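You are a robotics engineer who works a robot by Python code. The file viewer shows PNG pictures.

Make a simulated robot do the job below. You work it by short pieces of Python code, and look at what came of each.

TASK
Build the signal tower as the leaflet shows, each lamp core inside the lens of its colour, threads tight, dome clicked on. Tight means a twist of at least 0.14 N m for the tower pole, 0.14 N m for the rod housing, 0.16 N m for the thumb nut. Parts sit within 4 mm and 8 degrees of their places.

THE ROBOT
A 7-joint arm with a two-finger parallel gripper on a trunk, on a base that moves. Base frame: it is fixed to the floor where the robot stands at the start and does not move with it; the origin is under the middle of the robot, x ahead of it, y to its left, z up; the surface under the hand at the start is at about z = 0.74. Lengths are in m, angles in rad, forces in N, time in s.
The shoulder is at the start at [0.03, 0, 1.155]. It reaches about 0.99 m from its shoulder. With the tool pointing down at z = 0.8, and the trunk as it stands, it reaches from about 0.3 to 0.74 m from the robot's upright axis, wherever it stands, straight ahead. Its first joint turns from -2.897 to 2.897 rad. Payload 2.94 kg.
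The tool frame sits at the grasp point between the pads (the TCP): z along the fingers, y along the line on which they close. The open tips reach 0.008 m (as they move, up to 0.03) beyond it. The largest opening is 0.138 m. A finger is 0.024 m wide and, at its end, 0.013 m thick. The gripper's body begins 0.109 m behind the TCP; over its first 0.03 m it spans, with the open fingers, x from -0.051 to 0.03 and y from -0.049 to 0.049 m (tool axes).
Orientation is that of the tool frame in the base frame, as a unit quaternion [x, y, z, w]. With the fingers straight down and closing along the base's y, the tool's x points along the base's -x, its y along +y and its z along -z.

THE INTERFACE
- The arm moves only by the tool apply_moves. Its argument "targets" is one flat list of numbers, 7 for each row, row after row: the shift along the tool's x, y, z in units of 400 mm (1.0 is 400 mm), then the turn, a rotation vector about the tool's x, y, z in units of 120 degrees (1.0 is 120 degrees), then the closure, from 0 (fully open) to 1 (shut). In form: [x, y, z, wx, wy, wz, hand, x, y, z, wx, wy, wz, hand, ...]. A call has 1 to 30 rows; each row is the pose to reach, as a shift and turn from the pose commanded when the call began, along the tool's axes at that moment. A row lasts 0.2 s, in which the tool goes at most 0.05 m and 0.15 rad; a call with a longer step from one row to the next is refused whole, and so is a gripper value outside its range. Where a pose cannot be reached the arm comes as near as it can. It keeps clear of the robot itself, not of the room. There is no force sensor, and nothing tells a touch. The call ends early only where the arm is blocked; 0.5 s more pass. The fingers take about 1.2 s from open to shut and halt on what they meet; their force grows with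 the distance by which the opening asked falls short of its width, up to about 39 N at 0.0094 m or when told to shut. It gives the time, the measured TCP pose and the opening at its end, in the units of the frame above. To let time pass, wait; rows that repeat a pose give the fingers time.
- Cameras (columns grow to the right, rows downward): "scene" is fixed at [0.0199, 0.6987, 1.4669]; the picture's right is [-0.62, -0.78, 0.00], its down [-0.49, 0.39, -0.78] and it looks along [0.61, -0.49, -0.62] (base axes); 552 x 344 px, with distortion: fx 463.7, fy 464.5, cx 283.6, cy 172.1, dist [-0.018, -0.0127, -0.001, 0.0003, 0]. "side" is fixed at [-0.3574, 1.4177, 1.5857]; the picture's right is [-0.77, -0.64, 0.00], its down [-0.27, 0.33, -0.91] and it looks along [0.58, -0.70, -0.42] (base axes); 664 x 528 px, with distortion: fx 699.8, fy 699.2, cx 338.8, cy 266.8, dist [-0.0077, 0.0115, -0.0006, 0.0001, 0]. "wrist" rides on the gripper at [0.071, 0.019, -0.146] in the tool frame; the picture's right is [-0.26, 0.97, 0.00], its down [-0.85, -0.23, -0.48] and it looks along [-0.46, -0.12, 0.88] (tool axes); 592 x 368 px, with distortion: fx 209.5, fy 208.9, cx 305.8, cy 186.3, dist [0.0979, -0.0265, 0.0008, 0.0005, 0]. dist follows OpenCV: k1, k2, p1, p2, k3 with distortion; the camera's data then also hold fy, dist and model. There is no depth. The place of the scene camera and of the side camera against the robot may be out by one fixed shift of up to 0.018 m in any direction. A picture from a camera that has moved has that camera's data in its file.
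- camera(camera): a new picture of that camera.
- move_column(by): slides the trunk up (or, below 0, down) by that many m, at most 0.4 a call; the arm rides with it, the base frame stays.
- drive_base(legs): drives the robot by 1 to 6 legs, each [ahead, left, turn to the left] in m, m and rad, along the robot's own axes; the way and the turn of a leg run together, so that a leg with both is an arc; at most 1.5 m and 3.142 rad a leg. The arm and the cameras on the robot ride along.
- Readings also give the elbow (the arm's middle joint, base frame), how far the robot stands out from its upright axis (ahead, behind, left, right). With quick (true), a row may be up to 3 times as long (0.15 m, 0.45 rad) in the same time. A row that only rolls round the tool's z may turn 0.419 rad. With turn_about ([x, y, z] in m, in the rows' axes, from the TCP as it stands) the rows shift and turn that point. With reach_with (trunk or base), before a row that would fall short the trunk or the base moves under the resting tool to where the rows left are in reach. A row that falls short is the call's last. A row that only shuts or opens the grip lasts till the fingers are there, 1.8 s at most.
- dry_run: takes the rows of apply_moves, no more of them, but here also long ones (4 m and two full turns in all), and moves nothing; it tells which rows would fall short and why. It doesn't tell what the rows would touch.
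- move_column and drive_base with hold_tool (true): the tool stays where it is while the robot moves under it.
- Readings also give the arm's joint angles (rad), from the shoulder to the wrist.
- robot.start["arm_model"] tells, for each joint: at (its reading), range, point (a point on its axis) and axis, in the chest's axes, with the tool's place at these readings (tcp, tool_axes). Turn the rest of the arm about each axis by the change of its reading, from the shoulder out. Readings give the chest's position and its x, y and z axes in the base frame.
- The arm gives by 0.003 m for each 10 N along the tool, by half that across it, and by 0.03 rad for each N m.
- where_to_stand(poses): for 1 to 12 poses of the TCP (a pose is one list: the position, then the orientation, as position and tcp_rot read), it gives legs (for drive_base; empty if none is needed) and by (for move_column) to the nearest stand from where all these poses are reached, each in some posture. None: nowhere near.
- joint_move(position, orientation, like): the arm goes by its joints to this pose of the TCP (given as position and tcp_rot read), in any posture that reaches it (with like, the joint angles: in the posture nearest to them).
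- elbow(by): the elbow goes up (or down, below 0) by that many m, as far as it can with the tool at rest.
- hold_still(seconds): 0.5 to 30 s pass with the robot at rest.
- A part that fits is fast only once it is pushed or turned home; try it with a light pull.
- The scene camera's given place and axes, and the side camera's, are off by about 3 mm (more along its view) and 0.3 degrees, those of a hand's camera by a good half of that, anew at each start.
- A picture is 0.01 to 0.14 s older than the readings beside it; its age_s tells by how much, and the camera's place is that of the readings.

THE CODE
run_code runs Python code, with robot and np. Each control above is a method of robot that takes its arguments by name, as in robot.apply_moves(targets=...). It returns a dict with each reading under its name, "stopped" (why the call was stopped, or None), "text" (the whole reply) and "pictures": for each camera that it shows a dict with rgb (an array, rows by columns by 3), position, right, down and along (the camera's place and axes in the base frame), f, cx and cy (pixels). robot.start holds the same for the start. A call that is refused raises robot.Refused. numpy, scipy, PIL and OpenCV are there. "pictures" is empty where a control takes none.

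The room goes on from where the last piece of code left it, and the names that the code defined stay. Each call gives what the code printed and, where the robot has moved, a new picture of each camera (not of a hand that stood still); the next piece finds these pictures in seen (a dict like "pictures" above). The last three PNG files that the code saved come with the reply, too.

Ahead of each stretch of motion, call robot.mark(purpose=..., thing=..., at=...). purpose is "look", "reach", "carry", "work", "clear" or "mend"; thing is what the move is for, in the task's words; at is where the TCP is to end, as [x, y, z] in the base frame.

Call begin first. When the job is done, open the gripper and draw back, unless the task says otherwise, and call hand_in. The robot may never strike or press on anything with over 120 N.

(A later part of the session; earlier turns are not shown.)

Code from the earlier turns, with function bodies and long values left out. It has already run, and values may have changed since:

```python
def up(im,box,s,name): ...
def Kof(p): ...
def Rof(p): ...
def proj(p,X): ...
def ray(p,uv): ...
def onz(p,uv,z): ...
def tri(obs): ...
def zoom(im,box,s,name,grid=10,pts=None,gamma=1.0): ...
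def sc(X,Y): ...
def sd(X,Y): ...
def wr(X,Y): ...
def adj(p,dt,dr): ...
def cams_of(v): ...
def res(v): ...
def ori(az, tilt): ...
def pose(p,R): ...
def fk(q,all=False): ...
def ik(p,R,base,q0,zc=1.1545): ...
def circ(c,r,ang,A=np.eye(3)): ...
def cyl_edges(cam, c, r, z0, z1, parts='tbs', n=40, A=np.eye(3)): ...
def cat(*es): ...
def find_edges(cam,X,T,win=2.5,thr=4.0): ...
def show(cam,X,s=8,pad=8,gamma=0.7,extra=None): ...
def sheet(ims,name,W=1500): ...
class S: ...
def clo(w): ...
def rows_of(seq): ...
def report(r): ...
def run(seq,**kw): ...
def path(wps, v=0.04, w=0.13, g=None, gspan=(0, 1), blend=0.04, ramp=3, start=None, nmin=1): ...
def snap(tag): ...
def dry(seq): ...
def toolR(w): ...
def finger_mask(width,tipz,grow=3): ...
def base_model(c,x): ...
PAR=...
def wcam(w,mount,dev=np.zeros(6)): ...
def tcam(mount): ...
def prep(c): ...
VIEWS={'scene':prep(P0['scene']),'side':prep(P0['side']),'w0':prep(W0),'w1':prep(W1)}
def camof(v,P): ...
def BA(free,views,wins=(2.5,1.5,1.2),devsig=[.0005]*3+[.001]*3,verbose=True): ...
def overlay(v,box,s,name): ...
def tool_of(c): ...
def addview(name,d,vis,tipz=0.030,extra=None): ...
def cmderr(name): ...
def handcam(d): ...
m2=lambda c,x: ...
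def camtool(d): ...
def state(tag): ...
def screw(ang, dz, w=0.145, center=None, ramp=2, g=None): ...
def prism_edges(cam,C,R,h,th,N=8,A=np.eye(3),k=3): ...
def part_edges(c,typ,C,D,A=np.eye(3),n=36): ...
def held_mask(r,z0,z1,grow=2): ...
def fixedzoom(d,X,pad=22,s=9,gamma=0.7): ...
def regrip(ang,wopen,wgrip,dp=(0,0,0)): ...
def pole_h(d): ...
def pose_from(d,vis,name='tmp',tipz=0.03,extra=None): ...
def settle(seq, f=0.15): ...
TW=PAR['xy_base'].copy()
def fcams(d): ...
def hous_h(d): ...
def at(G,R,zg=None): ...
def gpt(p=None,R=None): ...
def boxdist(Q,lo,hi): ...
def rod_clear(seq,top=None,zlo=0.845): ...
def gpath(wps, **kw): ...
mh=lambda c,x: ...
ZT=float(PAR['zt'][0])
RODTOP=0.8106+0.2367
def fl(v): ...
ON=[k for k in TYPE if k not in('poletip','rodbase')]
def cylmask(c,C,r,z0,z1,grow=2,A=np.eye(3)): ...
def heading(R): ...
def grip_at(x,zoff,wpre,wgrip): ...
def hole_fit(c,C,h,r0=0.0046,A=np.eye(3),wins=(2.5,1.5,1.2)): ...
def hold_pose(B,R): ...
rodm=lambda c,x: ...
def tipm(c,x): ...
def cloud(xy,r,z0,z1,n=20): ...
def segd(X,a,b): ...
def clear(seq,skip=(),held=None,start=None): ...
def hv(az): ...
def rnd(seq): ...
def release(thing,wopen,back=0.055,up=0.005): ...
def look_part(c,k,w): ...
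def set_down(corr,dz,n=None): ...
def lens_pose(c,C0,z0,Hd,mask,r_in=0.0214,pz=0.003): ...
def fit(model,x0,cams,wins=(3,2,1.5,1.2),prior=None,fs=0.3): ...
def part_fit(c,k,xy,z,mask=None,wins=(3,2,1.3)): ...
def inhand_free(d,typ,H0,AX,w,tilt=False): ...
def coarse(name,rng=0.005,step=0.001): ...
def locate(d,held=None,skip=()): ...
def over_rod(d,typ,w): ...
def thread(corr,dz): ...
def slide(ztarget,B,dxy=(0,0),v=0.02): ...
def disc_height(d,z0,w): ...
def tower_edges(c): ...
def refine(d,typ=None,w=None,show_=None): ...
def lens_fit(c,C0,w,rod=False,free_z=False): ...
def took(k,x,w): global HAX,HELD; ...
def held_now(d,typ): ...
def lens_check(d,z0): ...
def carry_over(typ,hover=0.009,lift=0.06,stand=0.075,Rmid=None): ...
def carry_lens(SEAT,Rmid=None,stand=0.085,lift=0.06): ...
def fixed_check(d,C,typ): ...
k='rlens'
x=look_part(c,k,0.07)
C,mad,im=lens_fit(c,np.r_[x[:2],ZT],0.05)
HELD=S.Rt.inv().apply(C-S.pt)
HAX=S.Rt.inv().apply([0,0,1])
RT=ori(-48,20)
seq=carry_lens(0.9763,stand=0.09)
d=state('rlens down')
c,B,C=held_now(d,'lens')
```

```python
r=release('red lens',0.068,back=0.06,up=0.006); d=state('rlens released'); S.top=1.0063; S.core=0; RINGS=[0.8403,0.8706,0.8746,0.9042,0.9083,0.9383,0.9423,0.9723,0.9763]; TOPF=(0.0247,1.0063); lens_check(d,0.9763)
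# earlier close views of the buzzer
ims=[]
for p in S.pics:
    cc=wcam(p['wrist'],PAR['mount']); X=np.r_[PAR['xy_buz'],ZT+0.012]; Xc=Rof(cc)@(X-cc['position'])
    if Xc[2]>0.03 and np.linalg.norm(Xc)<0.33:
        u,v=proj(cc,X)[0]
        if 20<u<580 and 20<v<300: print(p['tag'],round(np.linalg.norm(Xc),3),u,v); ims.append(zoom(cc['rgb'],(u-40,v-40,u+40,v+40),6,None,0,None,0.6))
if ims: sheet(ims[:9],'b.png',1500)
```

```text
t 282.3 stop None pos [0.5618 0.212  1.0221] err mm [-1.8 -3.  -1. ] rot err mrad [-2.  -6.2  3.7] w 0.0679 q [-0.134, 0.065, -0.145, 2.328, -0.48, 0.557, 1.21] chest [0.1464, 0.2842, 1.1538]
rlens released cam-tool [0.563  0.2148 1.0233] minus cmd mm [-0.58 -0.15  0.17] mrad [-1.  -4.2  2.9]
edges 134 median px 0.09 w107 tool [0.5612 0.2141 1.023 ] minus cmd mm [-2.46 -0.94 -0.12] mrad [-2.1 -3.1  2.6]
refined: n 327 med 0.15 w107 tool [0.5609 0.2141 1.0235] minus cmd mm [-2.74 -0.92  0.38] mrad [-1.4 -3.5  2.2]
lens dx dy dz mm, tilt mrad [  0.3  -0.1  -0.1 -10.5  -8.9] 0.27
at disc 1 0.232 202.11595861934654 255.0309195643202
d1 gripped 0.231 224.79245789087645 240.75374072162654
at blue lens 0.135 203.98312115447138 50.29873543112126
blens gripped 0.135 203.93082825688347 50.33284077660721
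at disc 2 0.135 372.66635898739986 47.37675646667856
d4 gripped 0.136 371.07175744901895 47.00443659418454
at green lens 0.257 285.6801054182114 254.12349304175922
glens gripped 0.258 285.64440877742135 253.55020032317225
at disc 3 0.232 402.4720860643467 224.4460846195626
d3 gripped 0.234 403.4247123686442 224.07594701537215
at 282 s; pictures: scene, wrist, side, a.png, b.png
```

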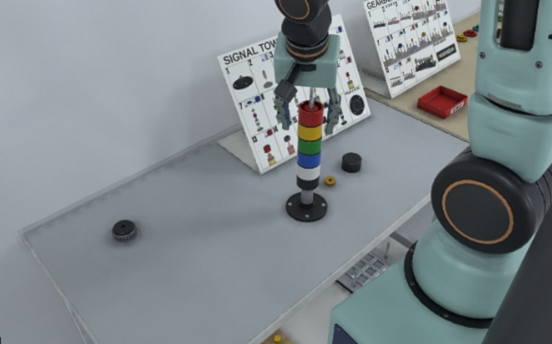

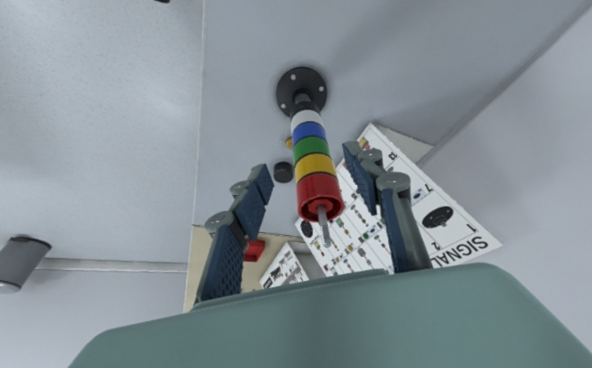

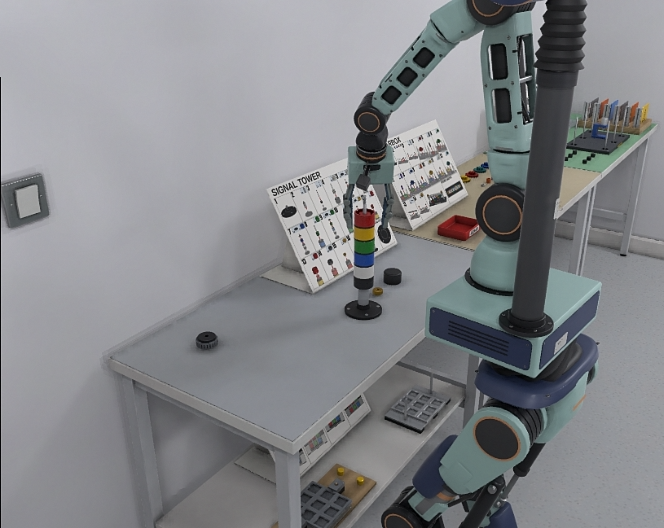

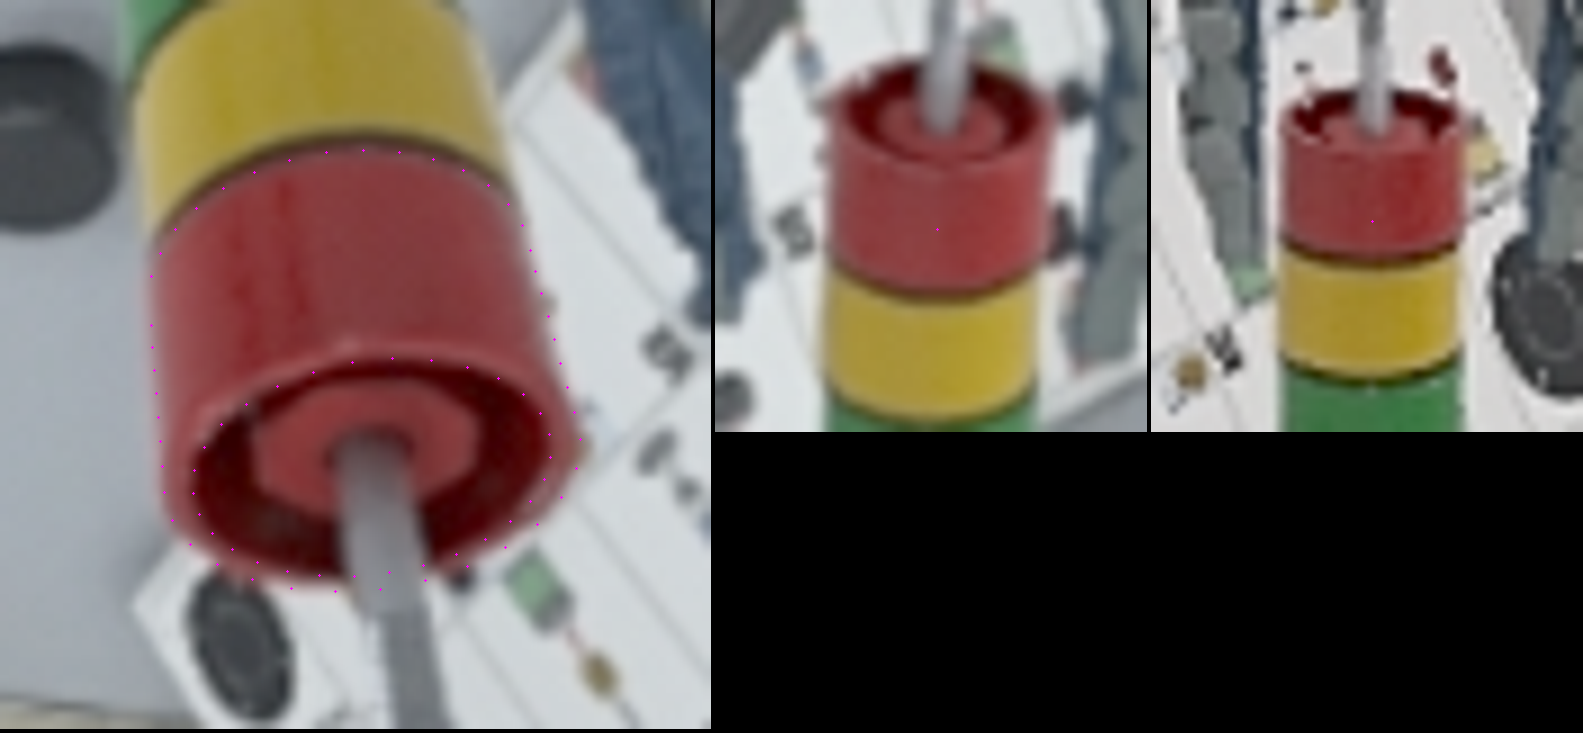

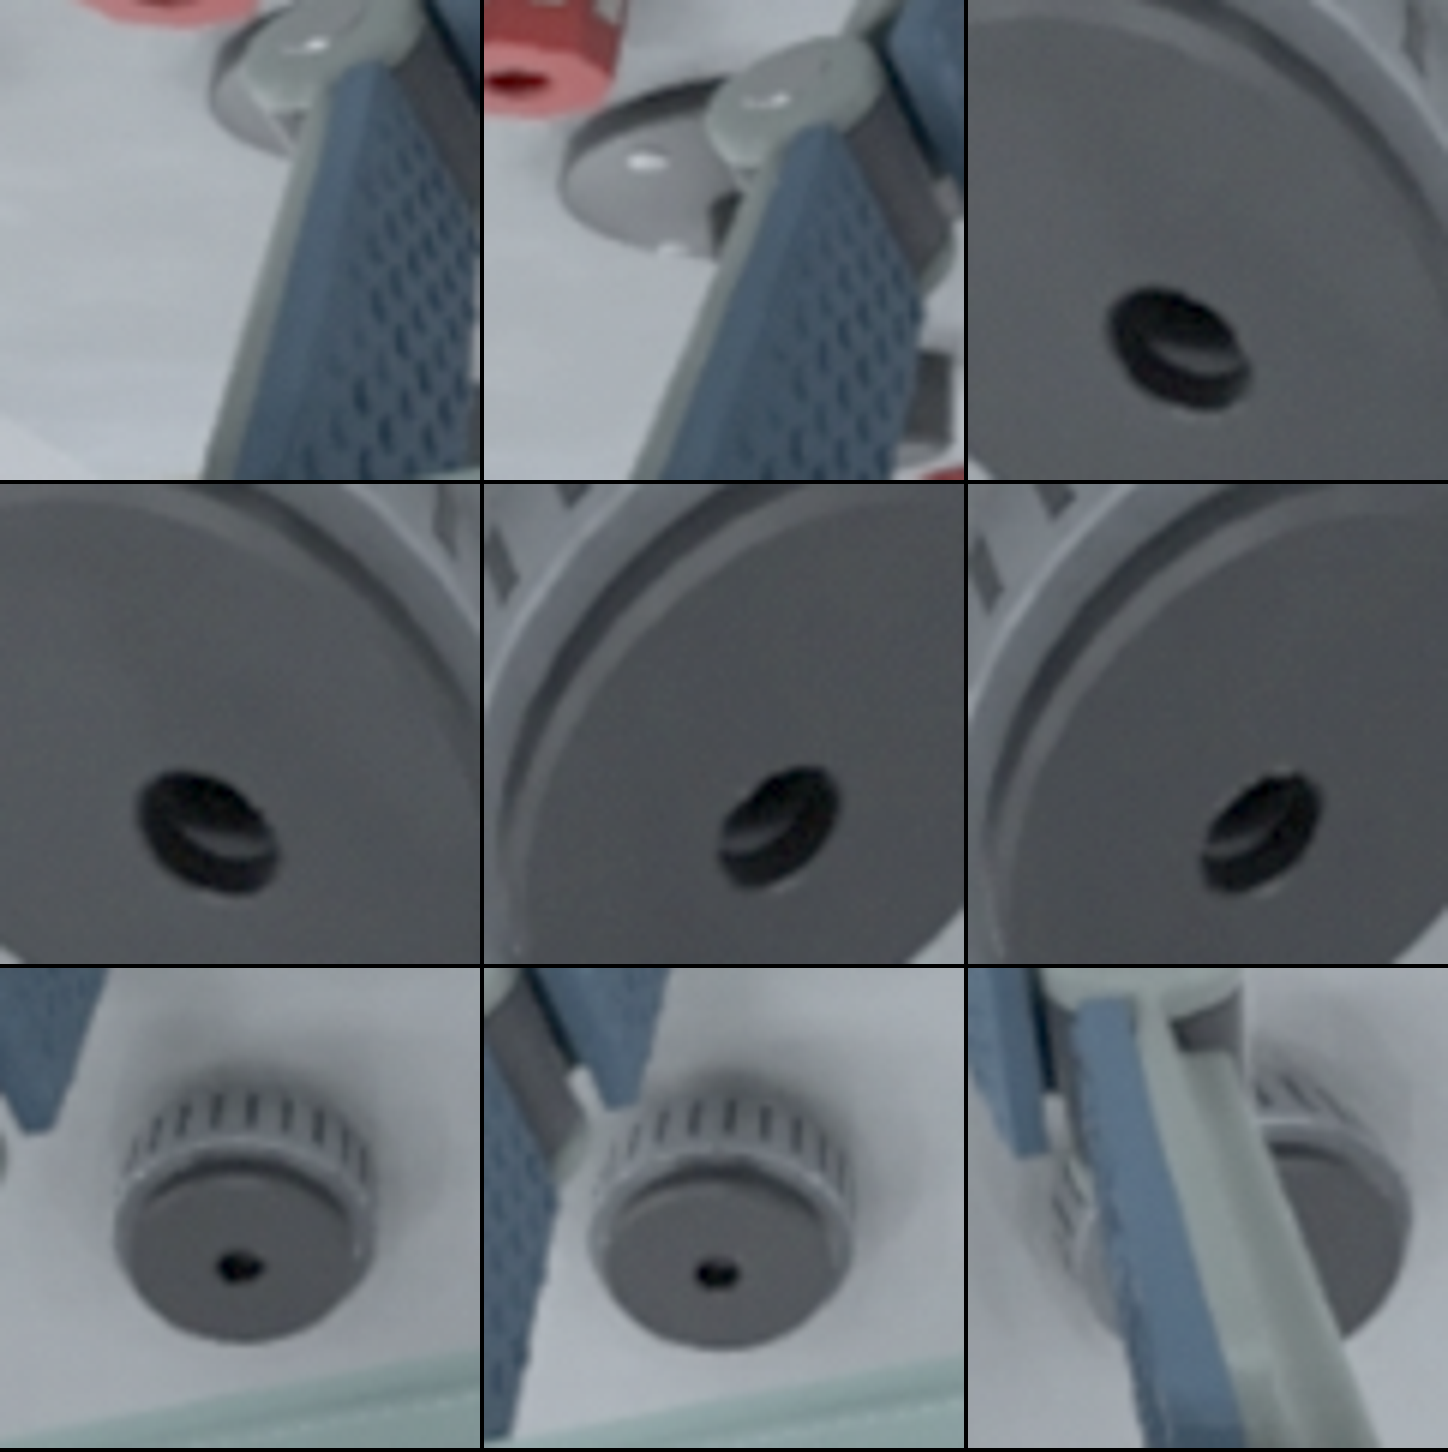

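```python
tags=['at blue lens','at disc 2','at green lens']
cs=[]
for t in tags:
    p=[q for q in S.pics if q['tag']==t][0]
    nm=[n for n in VIEWS if VIEWS[n] is p['wrist'] or (isinstance(VIEWS[n],dict) and VIEWS[n].get('rgb') is p['wrist']['rgb'])]
    cc=camof(nm[0],PAR) if nm else wcam(p['wrist'],PAR['mount']); cc=dict(cc); cc['mask']=finger_mask(0.07,.03,1); cs.append(cc); print(t,nm)
def mb(c,x):
    C=np.r_[x[0],x[1],ZT]
    return cat(cyl_edges(c,C,x[2],x[3],x[4],'bs',40),cyl_edges(c,C,x[5],0,x[6],'f',40),cyl_edges(c,C,x[7],0,x[6],'t',24),cyl_edges(c,C,x[8],0,x[4],'n',30))
x0=[*PAR['xy_buz'],.0248,.003,.021,.021,.025,.0047,.0215]
xb,inf=fit(mb,x0,cs,wins=(3,2,1.5)); print(xb,inf['mad'],inf['sd'])
sheet([show(c,mb(c,xb)[0],5,10,0.6) for c in cs],'a.png',1700)
```

```text
at blue lens ['w55']
at disc 2 ['w60']
at green lens ['w71']
[0.7849 0.5277 0.0244 0.0028 0.0186 0.0204 0.0249 0.0045 0.021 ] 0.2656077149655195 [0.     0.     0.     0.0003 0.0002 0.0001 0.0001 0.     0.0001]
at 282 s; pictures: a.png
```

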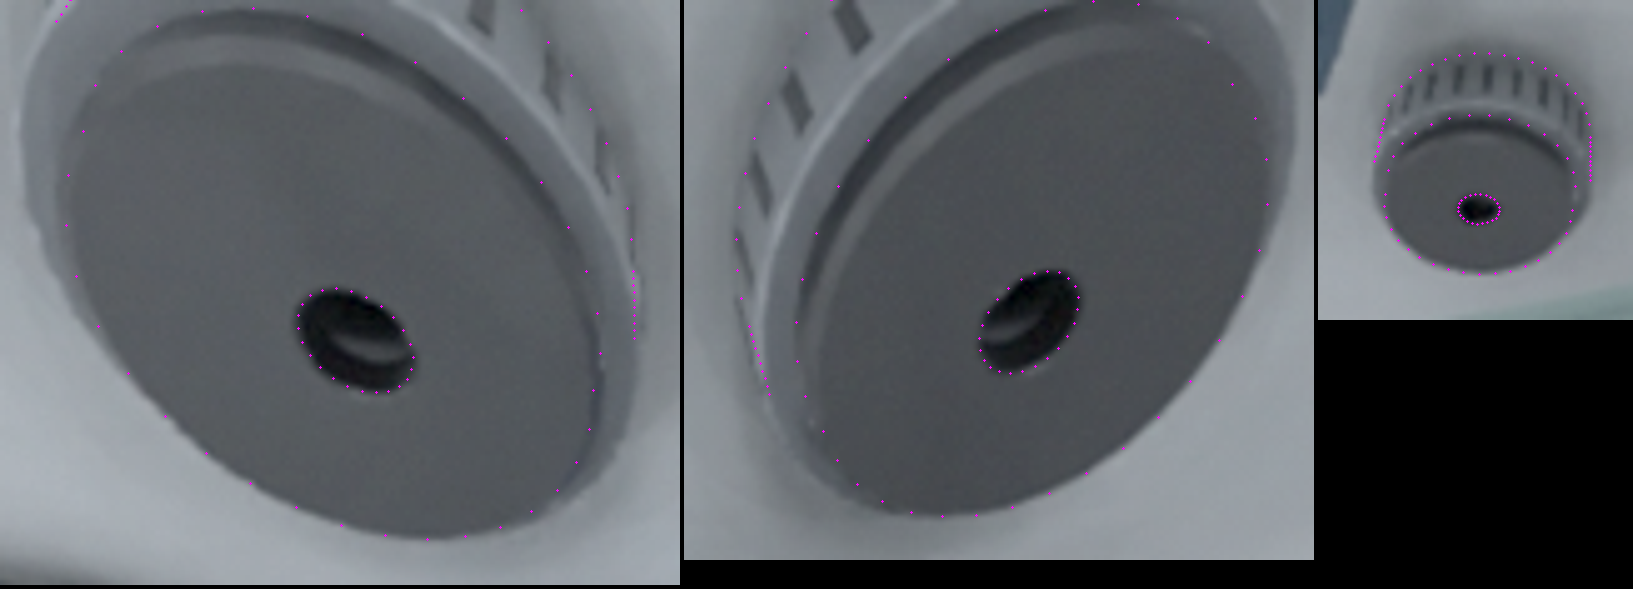

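```python
k='buz'; PAR['xy_buz']=np.array([0.7849,0.5277]); R=ori(-40,0); G=np.r_[PAR['xy_'+k]+[0.001,0.001],ZT+0.0205]
seq=settle(gpath([(np.array([0.59,0.30,0.985]),ori(-45,13)),(G+[0,0,0.07],R),(G,R)],v=0.045,blend=0.04),0.1)
clear(seq,skip=[k]); dry(seq)
for s in seq: print(np.round(s[0],3))
```

```text
rows 15 clear mm: [('tower', 'fing', np.float64(30.0), 0.3)]
every row is in reach
[0.567 0.228 1.02 ]
[0.574 0.253 1.013]
[0.586 0.29  1.002]
[0.606 0.323 0.985]
[0.63  0.35  0.967]
[0.654 0.378 0.948]
[0.678 0.405 0.929]
[0.702 0.433 0.91 ]
[0.726 0.46  0.891]
[0.75  0.488 0.871]
[0.773 0.514 0.85 ]
[0.785 0.528 0.814]
[0.786 0.529 0.787]
[0.786 0.529 0.774]
[0.786 0.529 0.773]
at 282 s; pictures: scene, wrist, side
```

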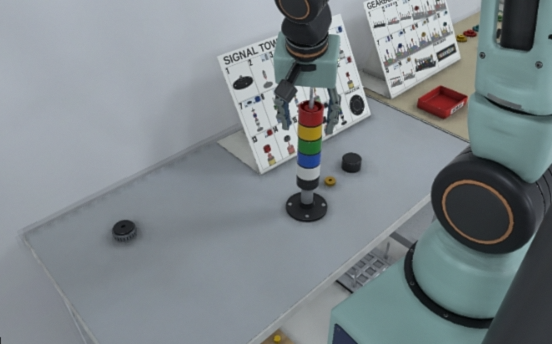

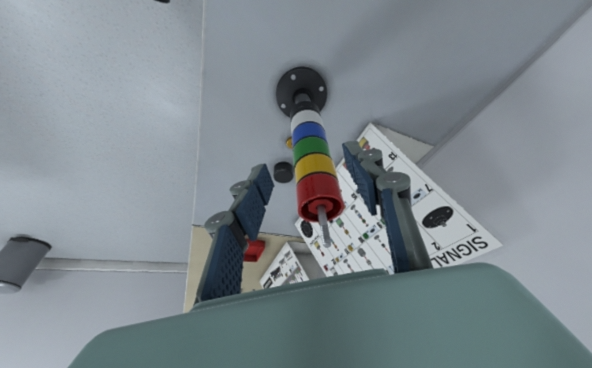

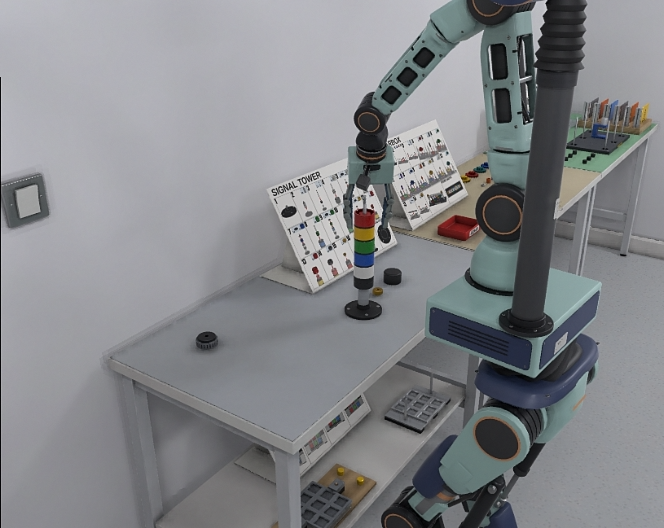

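```python
robot.mark(purpose='reach',thing='buzzer',at=fl(seq[-1][0])); r=run(seq)
d=state(k+' straddled'); S.pt,S.Rt=camtool(d); c=dict(wcam(d['wrist'],PAR['mount'])); c['mask']=finger_mask(0.068,.03,1)
def buz_edges(c,C,A=np.eye(3)): return cat(cyl_edges(c,C,.0246,.003,.019,'bs',40,A),cyl_edges(c,C,.0204,0,.0249,'f',40,A),cyl_edges(c,C,.0045,0,.0249,'t',24,A),cyl_edges(c,C,.0211,0,.0187,'n',30,A))
x,inf=fit(lambda c,x: buz_edges(c,np.r_[x,ZT]),PAR['xy_buz'],[c],wins=(3,2,1.5,1.2)); x=np.r_[x,ZT]; print(x,inf['mad'],np.round(heading(S.Rt)@(x-gpt(S.pt,S.Rt))*1e3,1)); show(c,buz_edges(c,x)[0],8,12,0.6).save('b.png')
```

```text
t 285.6 stop None pos [0.785  0.5279 0.7739] err mm [-0.9 -0.8  0.8] rot err mrad [ 0.7  1.9 -2.3] w 0.0679 q [-0.321, 1.274, 0.136, 0.946, -0.159, 0.932, 1.152] chest [0.1465, 0.2842, 1.1543]
buz straddled cam-tool [0.7868 0.5296 0.7738] minus cmd mm [0.91 0.88 0.71] mrad [ 3.5 -0.1  1.9]
[0.7868 0.5266 0.7376] 0.27234992809026426 [  1.9  -2.3 -21.2]
at 286 s; pictures: scene, wrist, side, b.png
```

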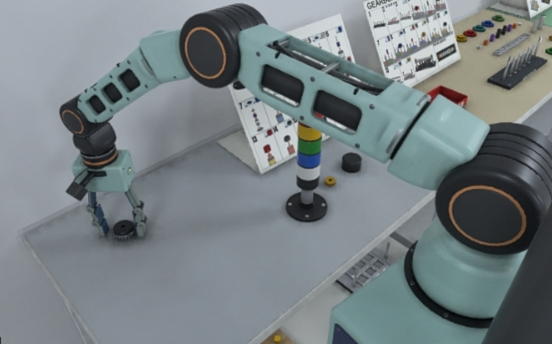

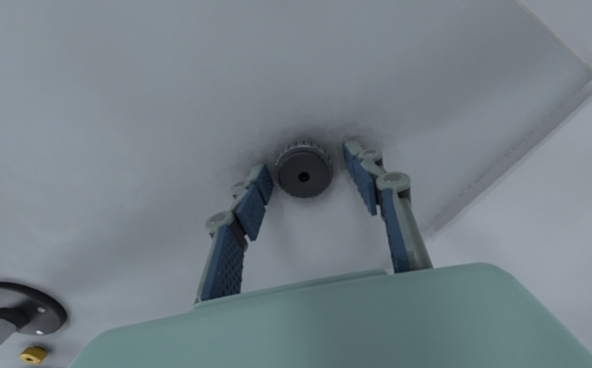

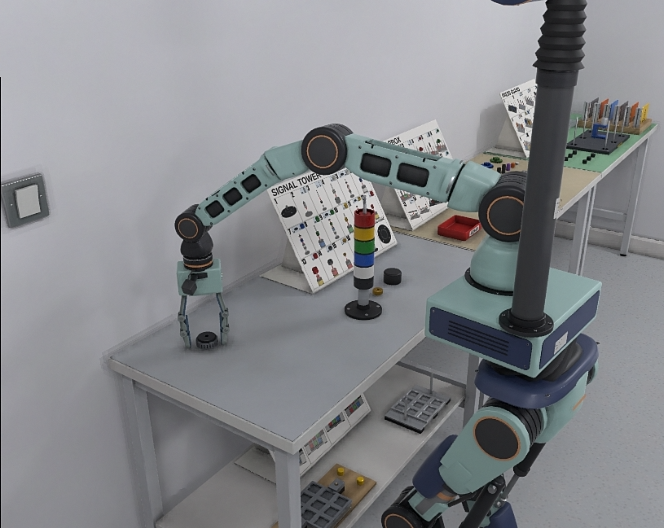

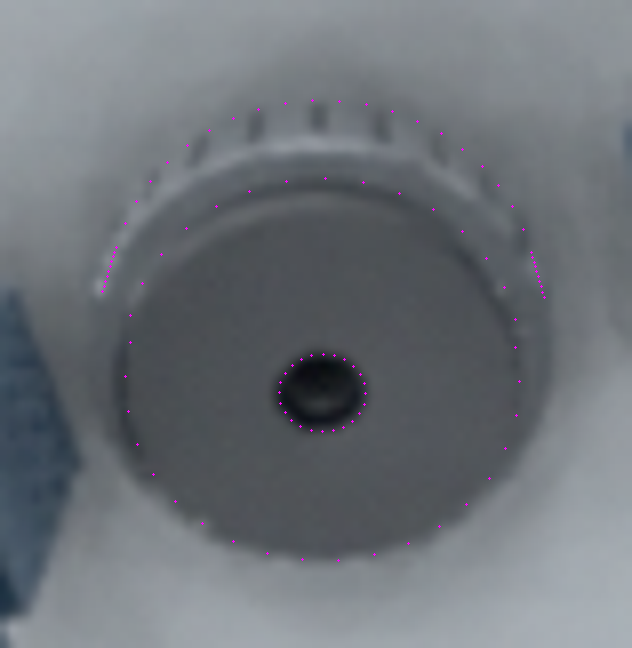

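```python
Hd=heading(S.R); p=S.p-0.002*Hd[1]+0.001*Hd[0]
r=run([(p,S.R,clo(0.061)),(p,S.R,clo(0.044))]); d=state(k+' gripped'); S.pt,S.Rt=camtool(d); c=dict(wcam(d['wrist'],PAR['mount'])); c['mask']=finger_mask(0.05,.03,1)
xx,inf=fit(lambda c,x: buz_edges(c,np.r_[x,ZT]),x[:2],[c],wins=(3,2,1.5,1.2)); xx=np.r_[xx,ZT]; C,rr,mad,im=hole_fit(c,xx,.025)
print(inf['mad'],np.round(heading(S.Rt)@(xx-gpt(S.pt,S.Rt))*1e3,1),np.round(heading(S.Rt)@(C-gpt(S.pt,S.Rt))*1e3,1),rr,mad); show(c,buz_edges(c,xx)[0],8,12,0.6).save('b.png')
HELD=S.Rt.inv().apply(C-S.pt); HAX=S.Rt.inv().apply([0,0,1]); ON.remove(k)
RT=ori(-48.6,0); off=np.array([0.0006,0.0014,-0.0005]); seq=carry_over('buz',stand=0.085); dry(seq)
```

```text
t 286.3 stop None pos [0.7832 0.5248 0.7722] err mm [-2.2 -1.7 -0.9] rot err mrad [ 0.7  1.9 -2.3] w 0.0501 q [-0.318, 1.271, 0.136, 0.955, -0.161, 0.925, 1.15] chest [0.1465, 0.2842, 1.1543]
buz gripped cam-tool [0.7858 0.5272 0.7725] minus cmd mm [ 0.43  0.7  -0.64] mrad [ 1.7  1.1 -0. ]
0.20856897229620985 [  0.2   0.3 -19.9] [  0.1   0.2 -19.9] 0.0044532508769693545 0.13367607523999547
rows 16 clear mm: [('rod', 'held', np.float64(8.5), 16.0), ('rod', 'fing', np.float64(22.7), 16.0)]
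every row is in reach
at 286 s; pictures: scene, wrist, side, b.png
```

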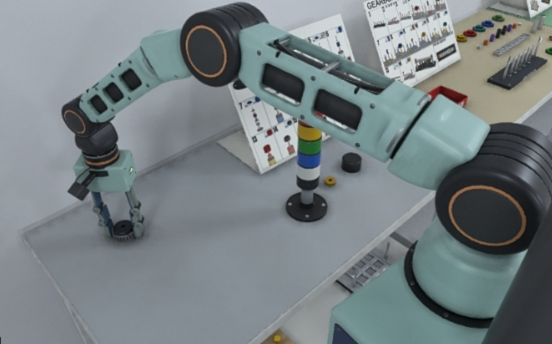

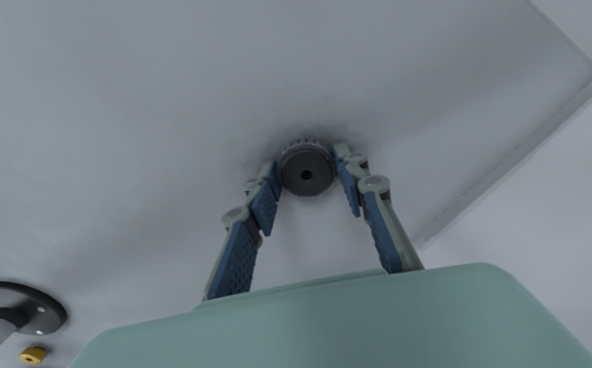

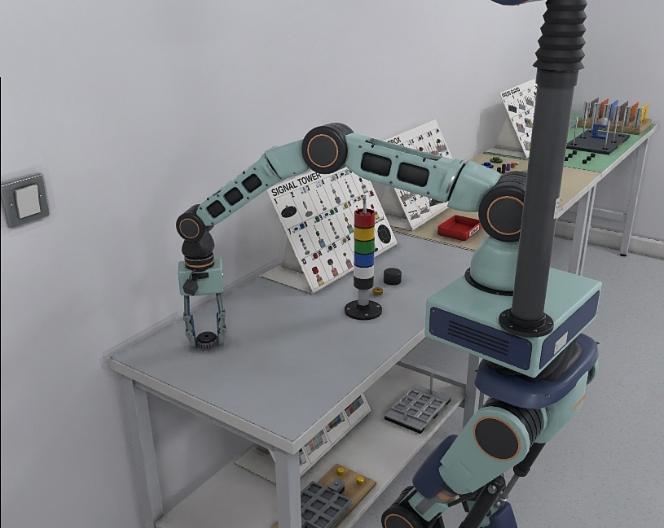

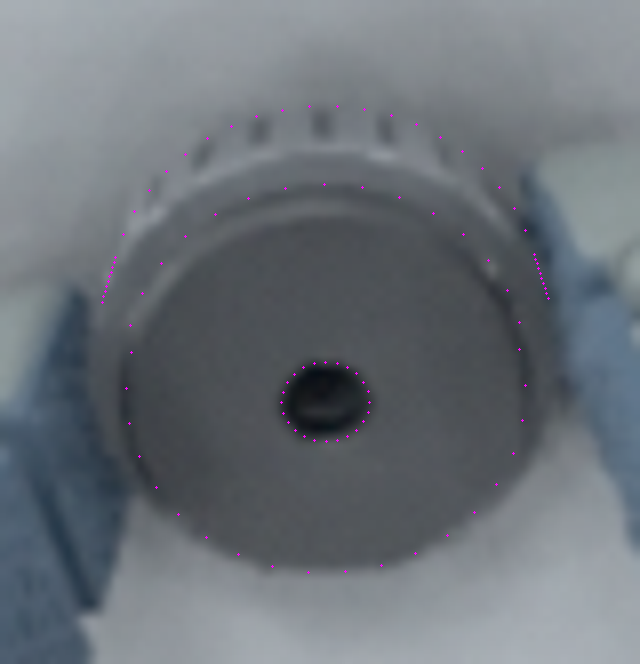

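```python
robot.mark(purpose='carry',thing='buzzer',at=fl(hold_pose([*TW,1.0033],RT)))
r=run(seq); d=state('buz over rod'); c,B,C=held_now(d,'buz'); sheet(fixedzoom(d,[*TW,RODTOP+0.005],26,12),'c.png')
for kk in fcams(d):
    Hs=np.array(kk['right']); mm=lambda c,x: cyl_edges(c,C+x[0]*Hs+[0,0,x[1]],.0247,.003,.019,'bs',40)
    xx,inf=fit(mm,[0,0],[kk],wins=(1.5,1.2),prior=[.002,.002]); print('fixed: right,up',np.round(xx*1e3,1),round(inf['mad'],2))
```

```text
t 289.8 stop None pos [0.6068 0.1646 1.089 ] err mm [-0.3 -1.7 -1.7] rot err mrad [-3.6  1.6  1.4] w 0.0501 q [0.307, 0.243, 0.049, 1.819, -0.019, 1.082, 0.59] chest [0.1472, 0.2846, 1.1547]
buz over rod cam-tool [0.6065 0.1666 1.0898] minus cmd mm [-0.56  0.27 -0.89] mrad [-3.4  1.4  2.4]
edges 100 median px 0.08 w108 tool [0.6058 0.1664 1.089 ] minus cmd mm [-1.31  0.06 -1.71] mrad [-3.5  2.1  2.3]
refined: n 242 med 0.2 w108 tool [0.6048 0.1657 1.0898] minus cmd mm [-2.28 -0.61 -0.87] mrad [-1.3  0.   1.9]
bottom by grasp [  -1.7    0.7 1054.9] tilt mrad [-0.9  3.1]
by picture [  -1.6    0.8 1054.9] 0.0044 0.1
fixed: right,up [-0.4  1.7] 0.16
fixed: right,up [-2.5  0.1] 0.17
at 290 s; pictures: scene, wrist, side, b.png, c.png
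```

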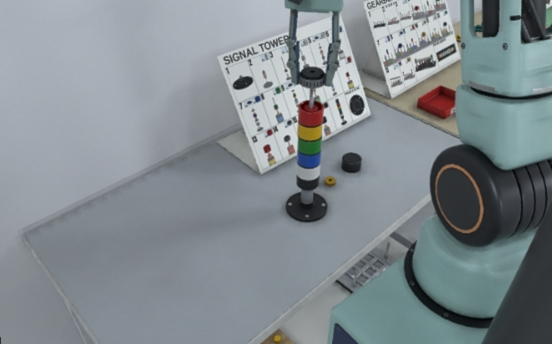

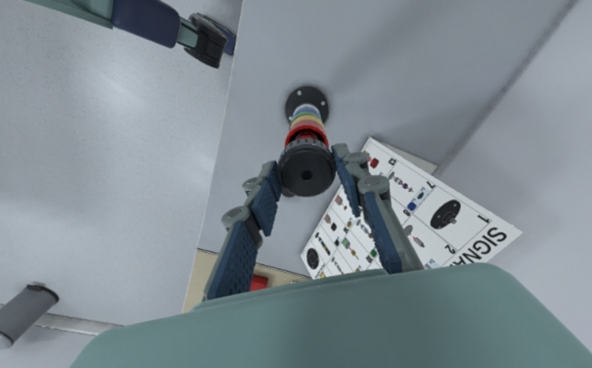

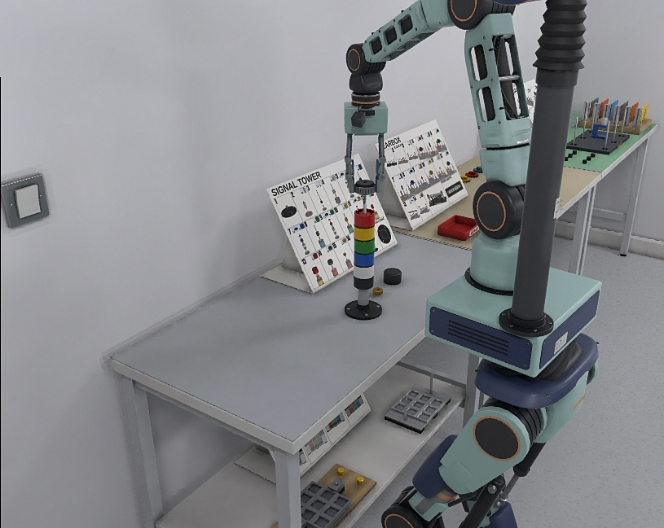

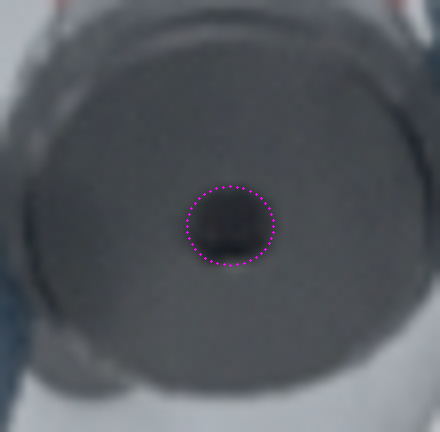

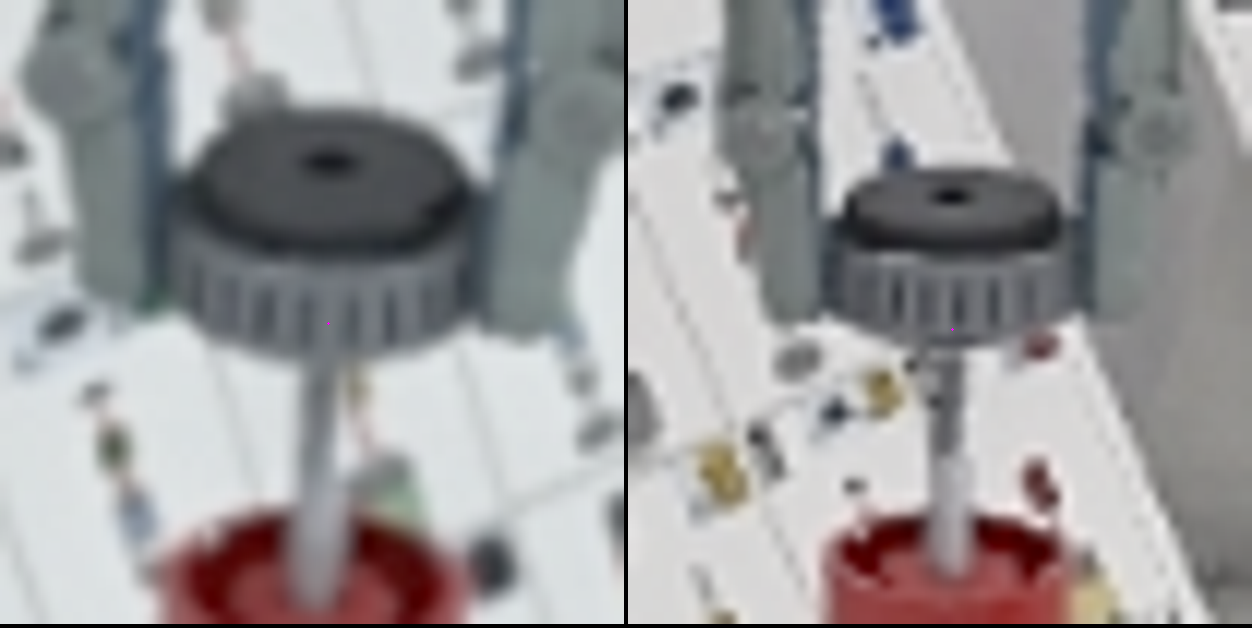

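```python
r=thread([0.0008,-0.0008],-0.0145); d=state('buz on rod'); c,B,C=held_now(d,'buz'); sheet(fixedzoom(d,[*TW,RODTOP],26,12),'c.png')
sheet([zoom(p['wrist']['rgb'],(270,125,345,205),8,None,10,None,0.55) for p in S.pics[-2:]],'b.png',1700)
```

```text
t 291.0 stop None pos [0.6068 0.1637 1.0749] err mm [-1.1 -1.8 -1.3] rot err mrad [-3.6  1.6  1.4] w 0.0501 q [0.307, 0.262, 0.045, 1.834, -0.019, 1.045, 0.59] chest [0.1473, 0.2846, 1.1547]
buz on rod cam-tool [0.6084 0.1652 1.0769] minus cmd mm [ 0.53 -0.3   0.77] mrad [-4.1  1.1  3.2]
edges 100 median px 0.11 w109 tool [0.6075 0.1653 1.0763] minus cmd mm [-0.42 -0.19  0.12] mrad [-3.9  1.9  2.9]
refined: n 242 med 0.21 w109 tool [0.6064 0.1645 1.0768] minus cmd mm [-1.46 -0.97  0.64] mrad [-1.4 -0.4  2.5]
bottom by grasp [  -0.    -0.4 1041.9] tilt mrad [-1.3  3.2]
by picture [   0.    -0.4 1041.9] 0.0044 0.11
at 291 s; pictures: scene, wrist, side, c.png, b.png
```

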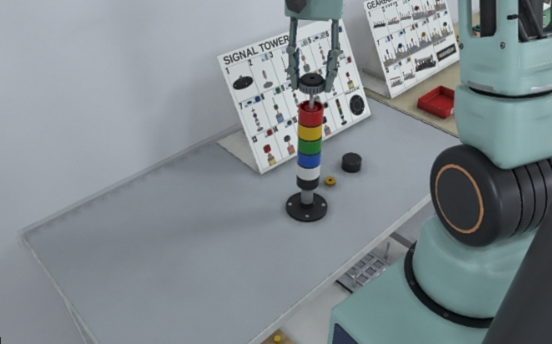

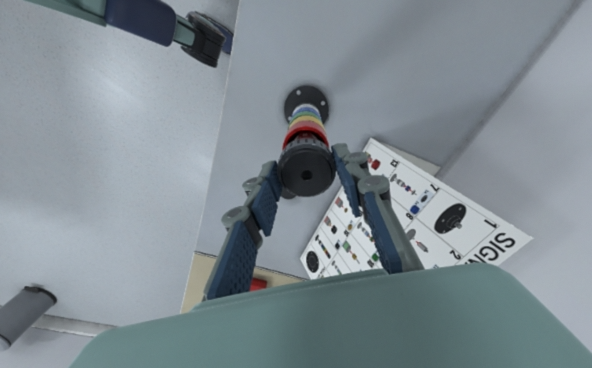

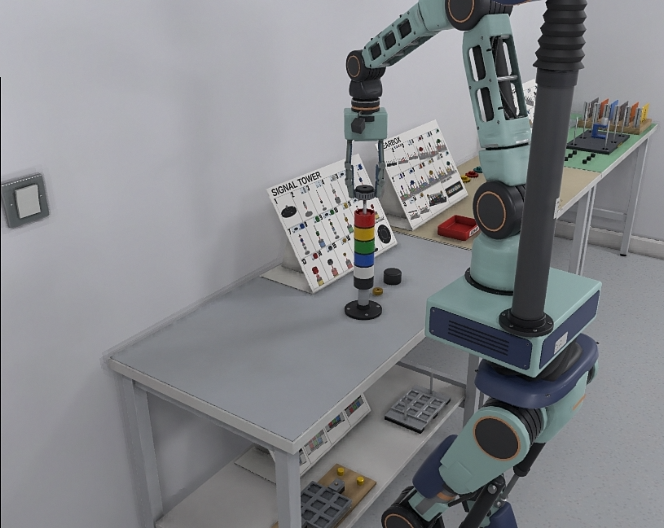

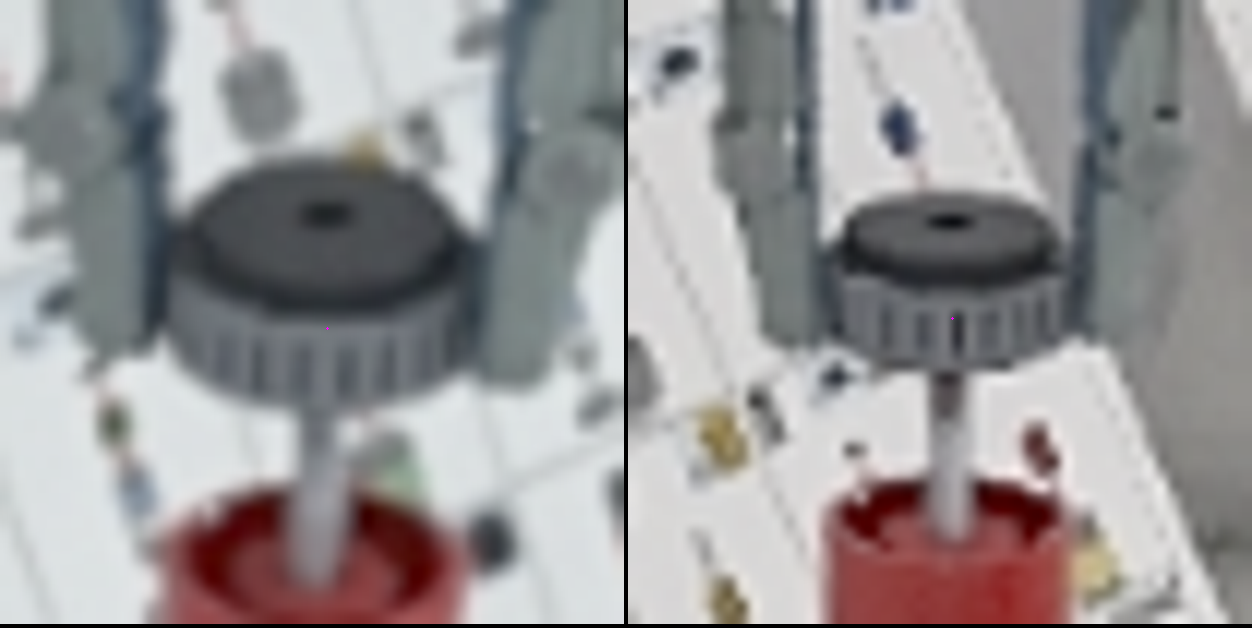

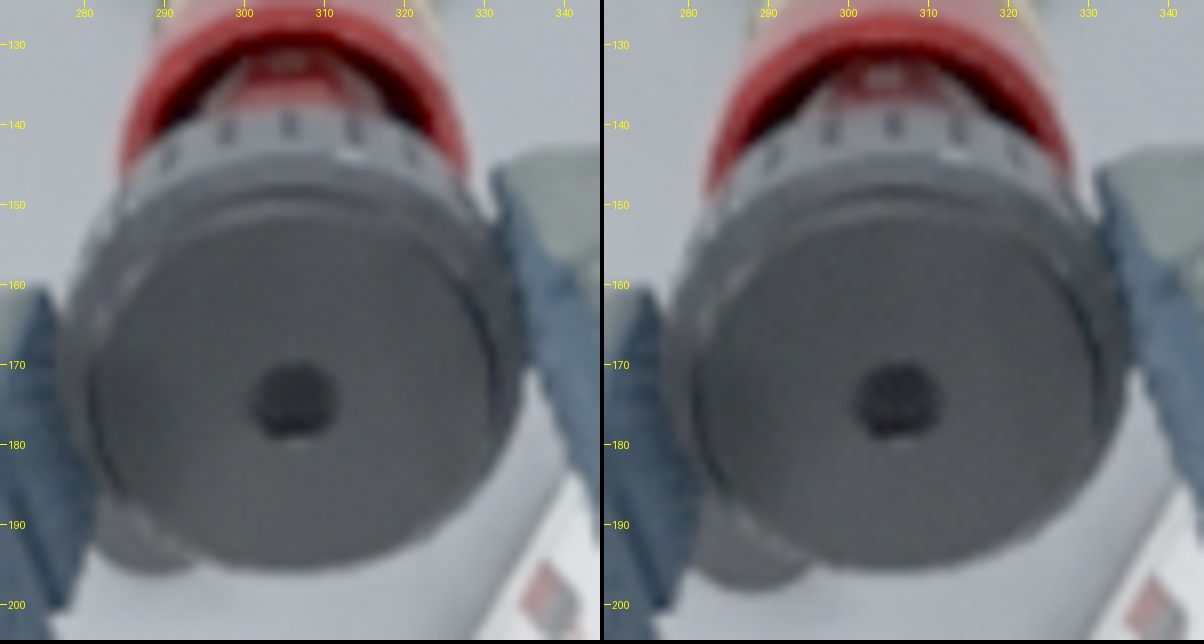

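```python
Bq=B.copy(); Bq[2]=1.0415
r=slide(1.0033+0.0008,Bq,v=0.014); d=state('buz down'); c,B,C=held_now(d,'buz'); sheet(fixedzoom(d,[*TW,1.015],26,12),'c.png')
sheet([zoom(p['wrist']['rgb'],(270,125,345,205),8,None,10,None,0.55) for p in S.pics[-2:]],'b.png',1700)
```

```text
t 292.4 stop None pos [0.6076 0.163  1.0385] err mm [-0.3 -2.5 -0.3] rot err mrad [-3.6  1.6  1.4] w 0.0501 q [0.304, 0.311, 0.042, 1.883, -0.021, 0.949, 0.592] chest [0.1472, 0.2846, 1.1547]
buz down cam-tool [0.6084 0.1659 1.0391] minus cmd mm [0.51 0.43 0.35] mrad [-4.2  2.   1.7]
edges 106 median px 0.14 w110 tool [0.6078 0.1653 1.0396] minus cmd mm [-0.12 -0.17  0.8 ] mrad [-4.8  2.5  1.6]
refined: n 237 med 0.24 w110 tool [0.6072 0.1647 1.0408] minus cmd mm [-0.74 -0.77  2.  ] mrad [-2.5  1.   1.4]
bottom by grasp [   0.6   -0.3 1005.9] tilt mrad [0.1 4.3]
by picture [  -0.3   -0.3 1005.9] 0.004 0.32
at 292 s; pictures: scene, wrist, side, c.png, b.png
```

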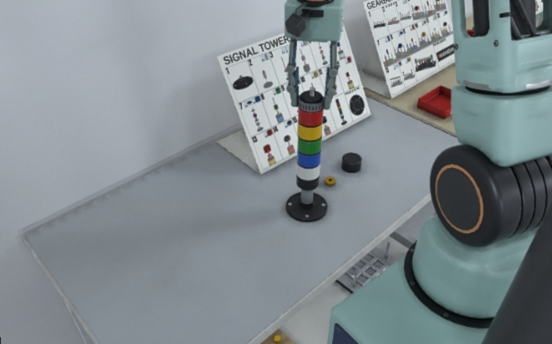

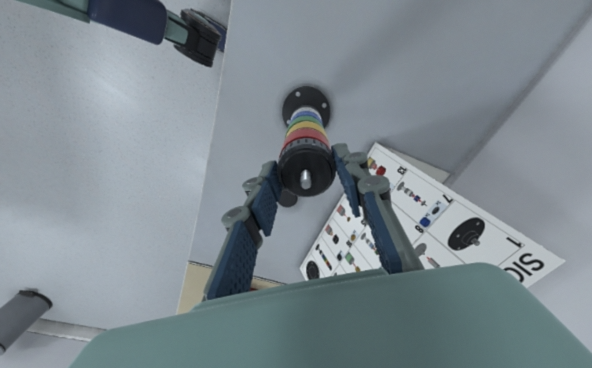

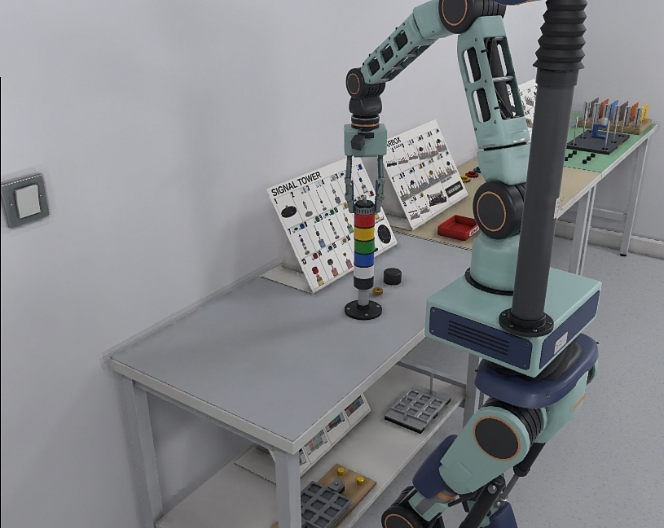

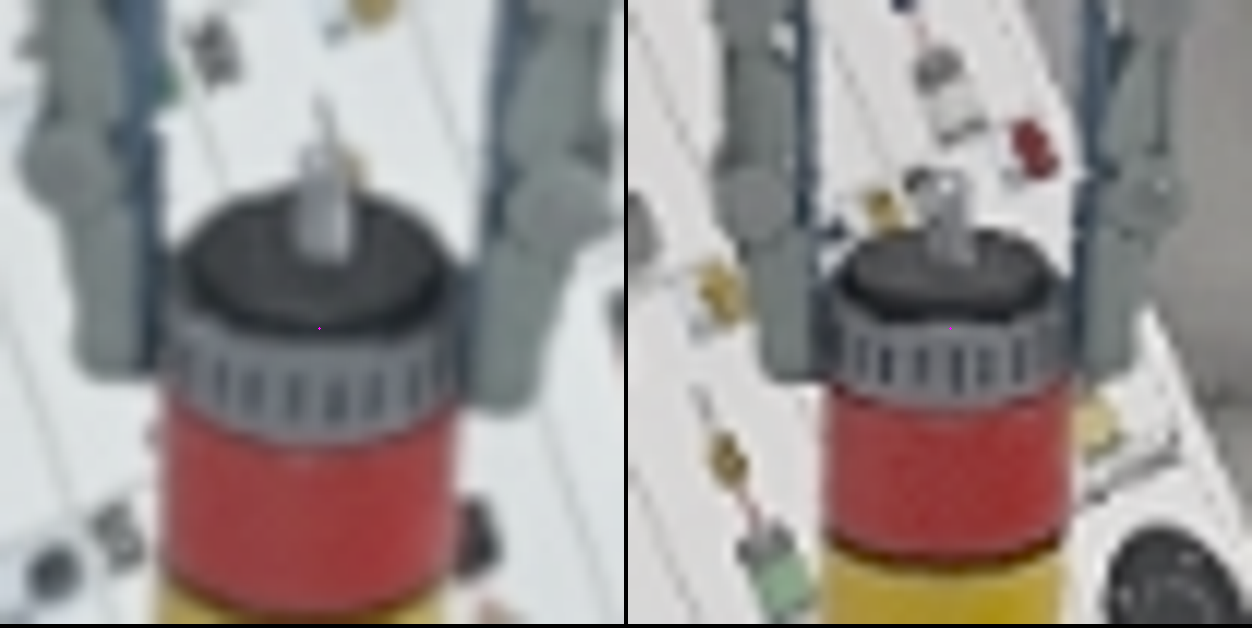

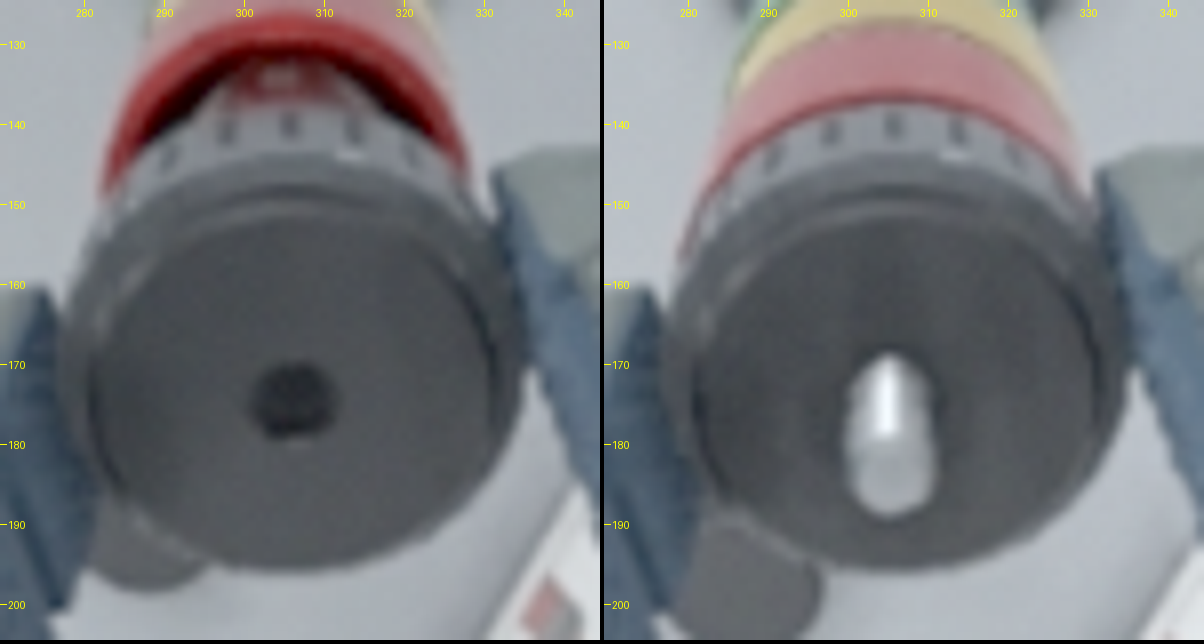

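```python
robot.mark(purpose='clear',thing='buzzer',at=fl(S.p)); r=run([(S.p,S.R,clo(0.068))]); d=state('buz released')
for dd in (S.pics[-2],d):
    for kk in fcams(dd):
        Hs=np.array(kk['right']); mm=lambda c,x: cat(cyl_edges(c,np.r_[TW,x[1]]+x[0]*Hs,.0247,.003,.019,'b',60),cyl_edges(c,np.r_[TW,x[1]]+x[0]*Hs,.0211,.003,.019,'n',40),cyl_edges(c,np.r_[TW,x[1]]+x[0]*Hs,.0204,.003,.0249,'f',40))
        xx,inf=fit(mm,[0,1.004],[kk],wins=(1.5,1.2),prior=[.002,.003]); print(dd['tag'],'fixed: right,z',np.round(xx*1e3,1),round(inf['mad'],2))
sheet(fixedzoom(d,[*TW,1.015],26,12),'c.png')
ims=[]
for p in S.pics:
    cc=wcam(p['wrist'],PAR['mount']); X=np.r_[PAR['xy_nut'],ZT+0.012]; Xc=Rof(cc)@(X-cc['position'])
    if Xc[2]>0.03 and np.linalg.norm(Xc)<0.27:
        u,v=proj(cc,X)[0]
        if 20<u<580 and 20<v<300: print(p['tag'],round(np.linalg.norm(Xc),3),round(u),round(v)); h=5/np.linalg.norm(Xc); ims.append(zoom(cc['rgb'],(u-h,v-h,u+h,v+h),150/h,None,0,None,0.7))
if ims: sheet(ims[:15],'b.png',1550)
```

```text
t 293.2 stop None pos [0.6076 0.163  1.0385] err mm [-0.3 -2.5 -0.3] rot err mrad [-3.6  1.6  1.4] w 0.0681 q [0.304, 0.311, 0.042, 1.883, -0.021, 0.949, 0.592] chest [0.1472, 0.2846, 1.1547]
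buz released cam-tool [0.6084 0.1659 1.0391] minus cmd mm [0.52 0.43 0.35] mrad [-4.2  2.   1.8]
buz down fixed: right,z [  -0.7 1005.1] 0.21
buz down fixed: right,z [  -1.1 1004.5] 0.18
buz released fixed: right,z [  -0.9 1003. ] 0.11
buz released fixed: right,z [  -1.  1002.7] 0.13
above pole 0.268 197 47
pole gripped 0.217 154 38
pole over stud 0.241 395 90
pole on stud 0.234 398 91
pole half turn 0.263 229 191
pole one turn 0.235 403 101
regripped 0.228 403 93
pole 1.5 turn 0.26 229 196
pole 2 turns 0.232 409 115
pole 2.4 turn 0.248 207 154
pole 2.5 turn 0.266 242 205
pole check 0.266 242 205
pole check2 0.266 242 205
pole 2.75 turn 0.267 362 210
pole 2.95 turn 0.234 404 107
pole 3.3 turn 0.235 204 123
pole 3.5 turn 0.266 241 207
around housing 0.231 181 93
housing twist 30 0.261 205 138
housing released 0.262 207 138
white core down 0.262 185 63
at blue core 0.131 351 23
bcore gripped 0.131 352 25
at 293 s; pictures: scene, wrist, side, c.png, b.png
```

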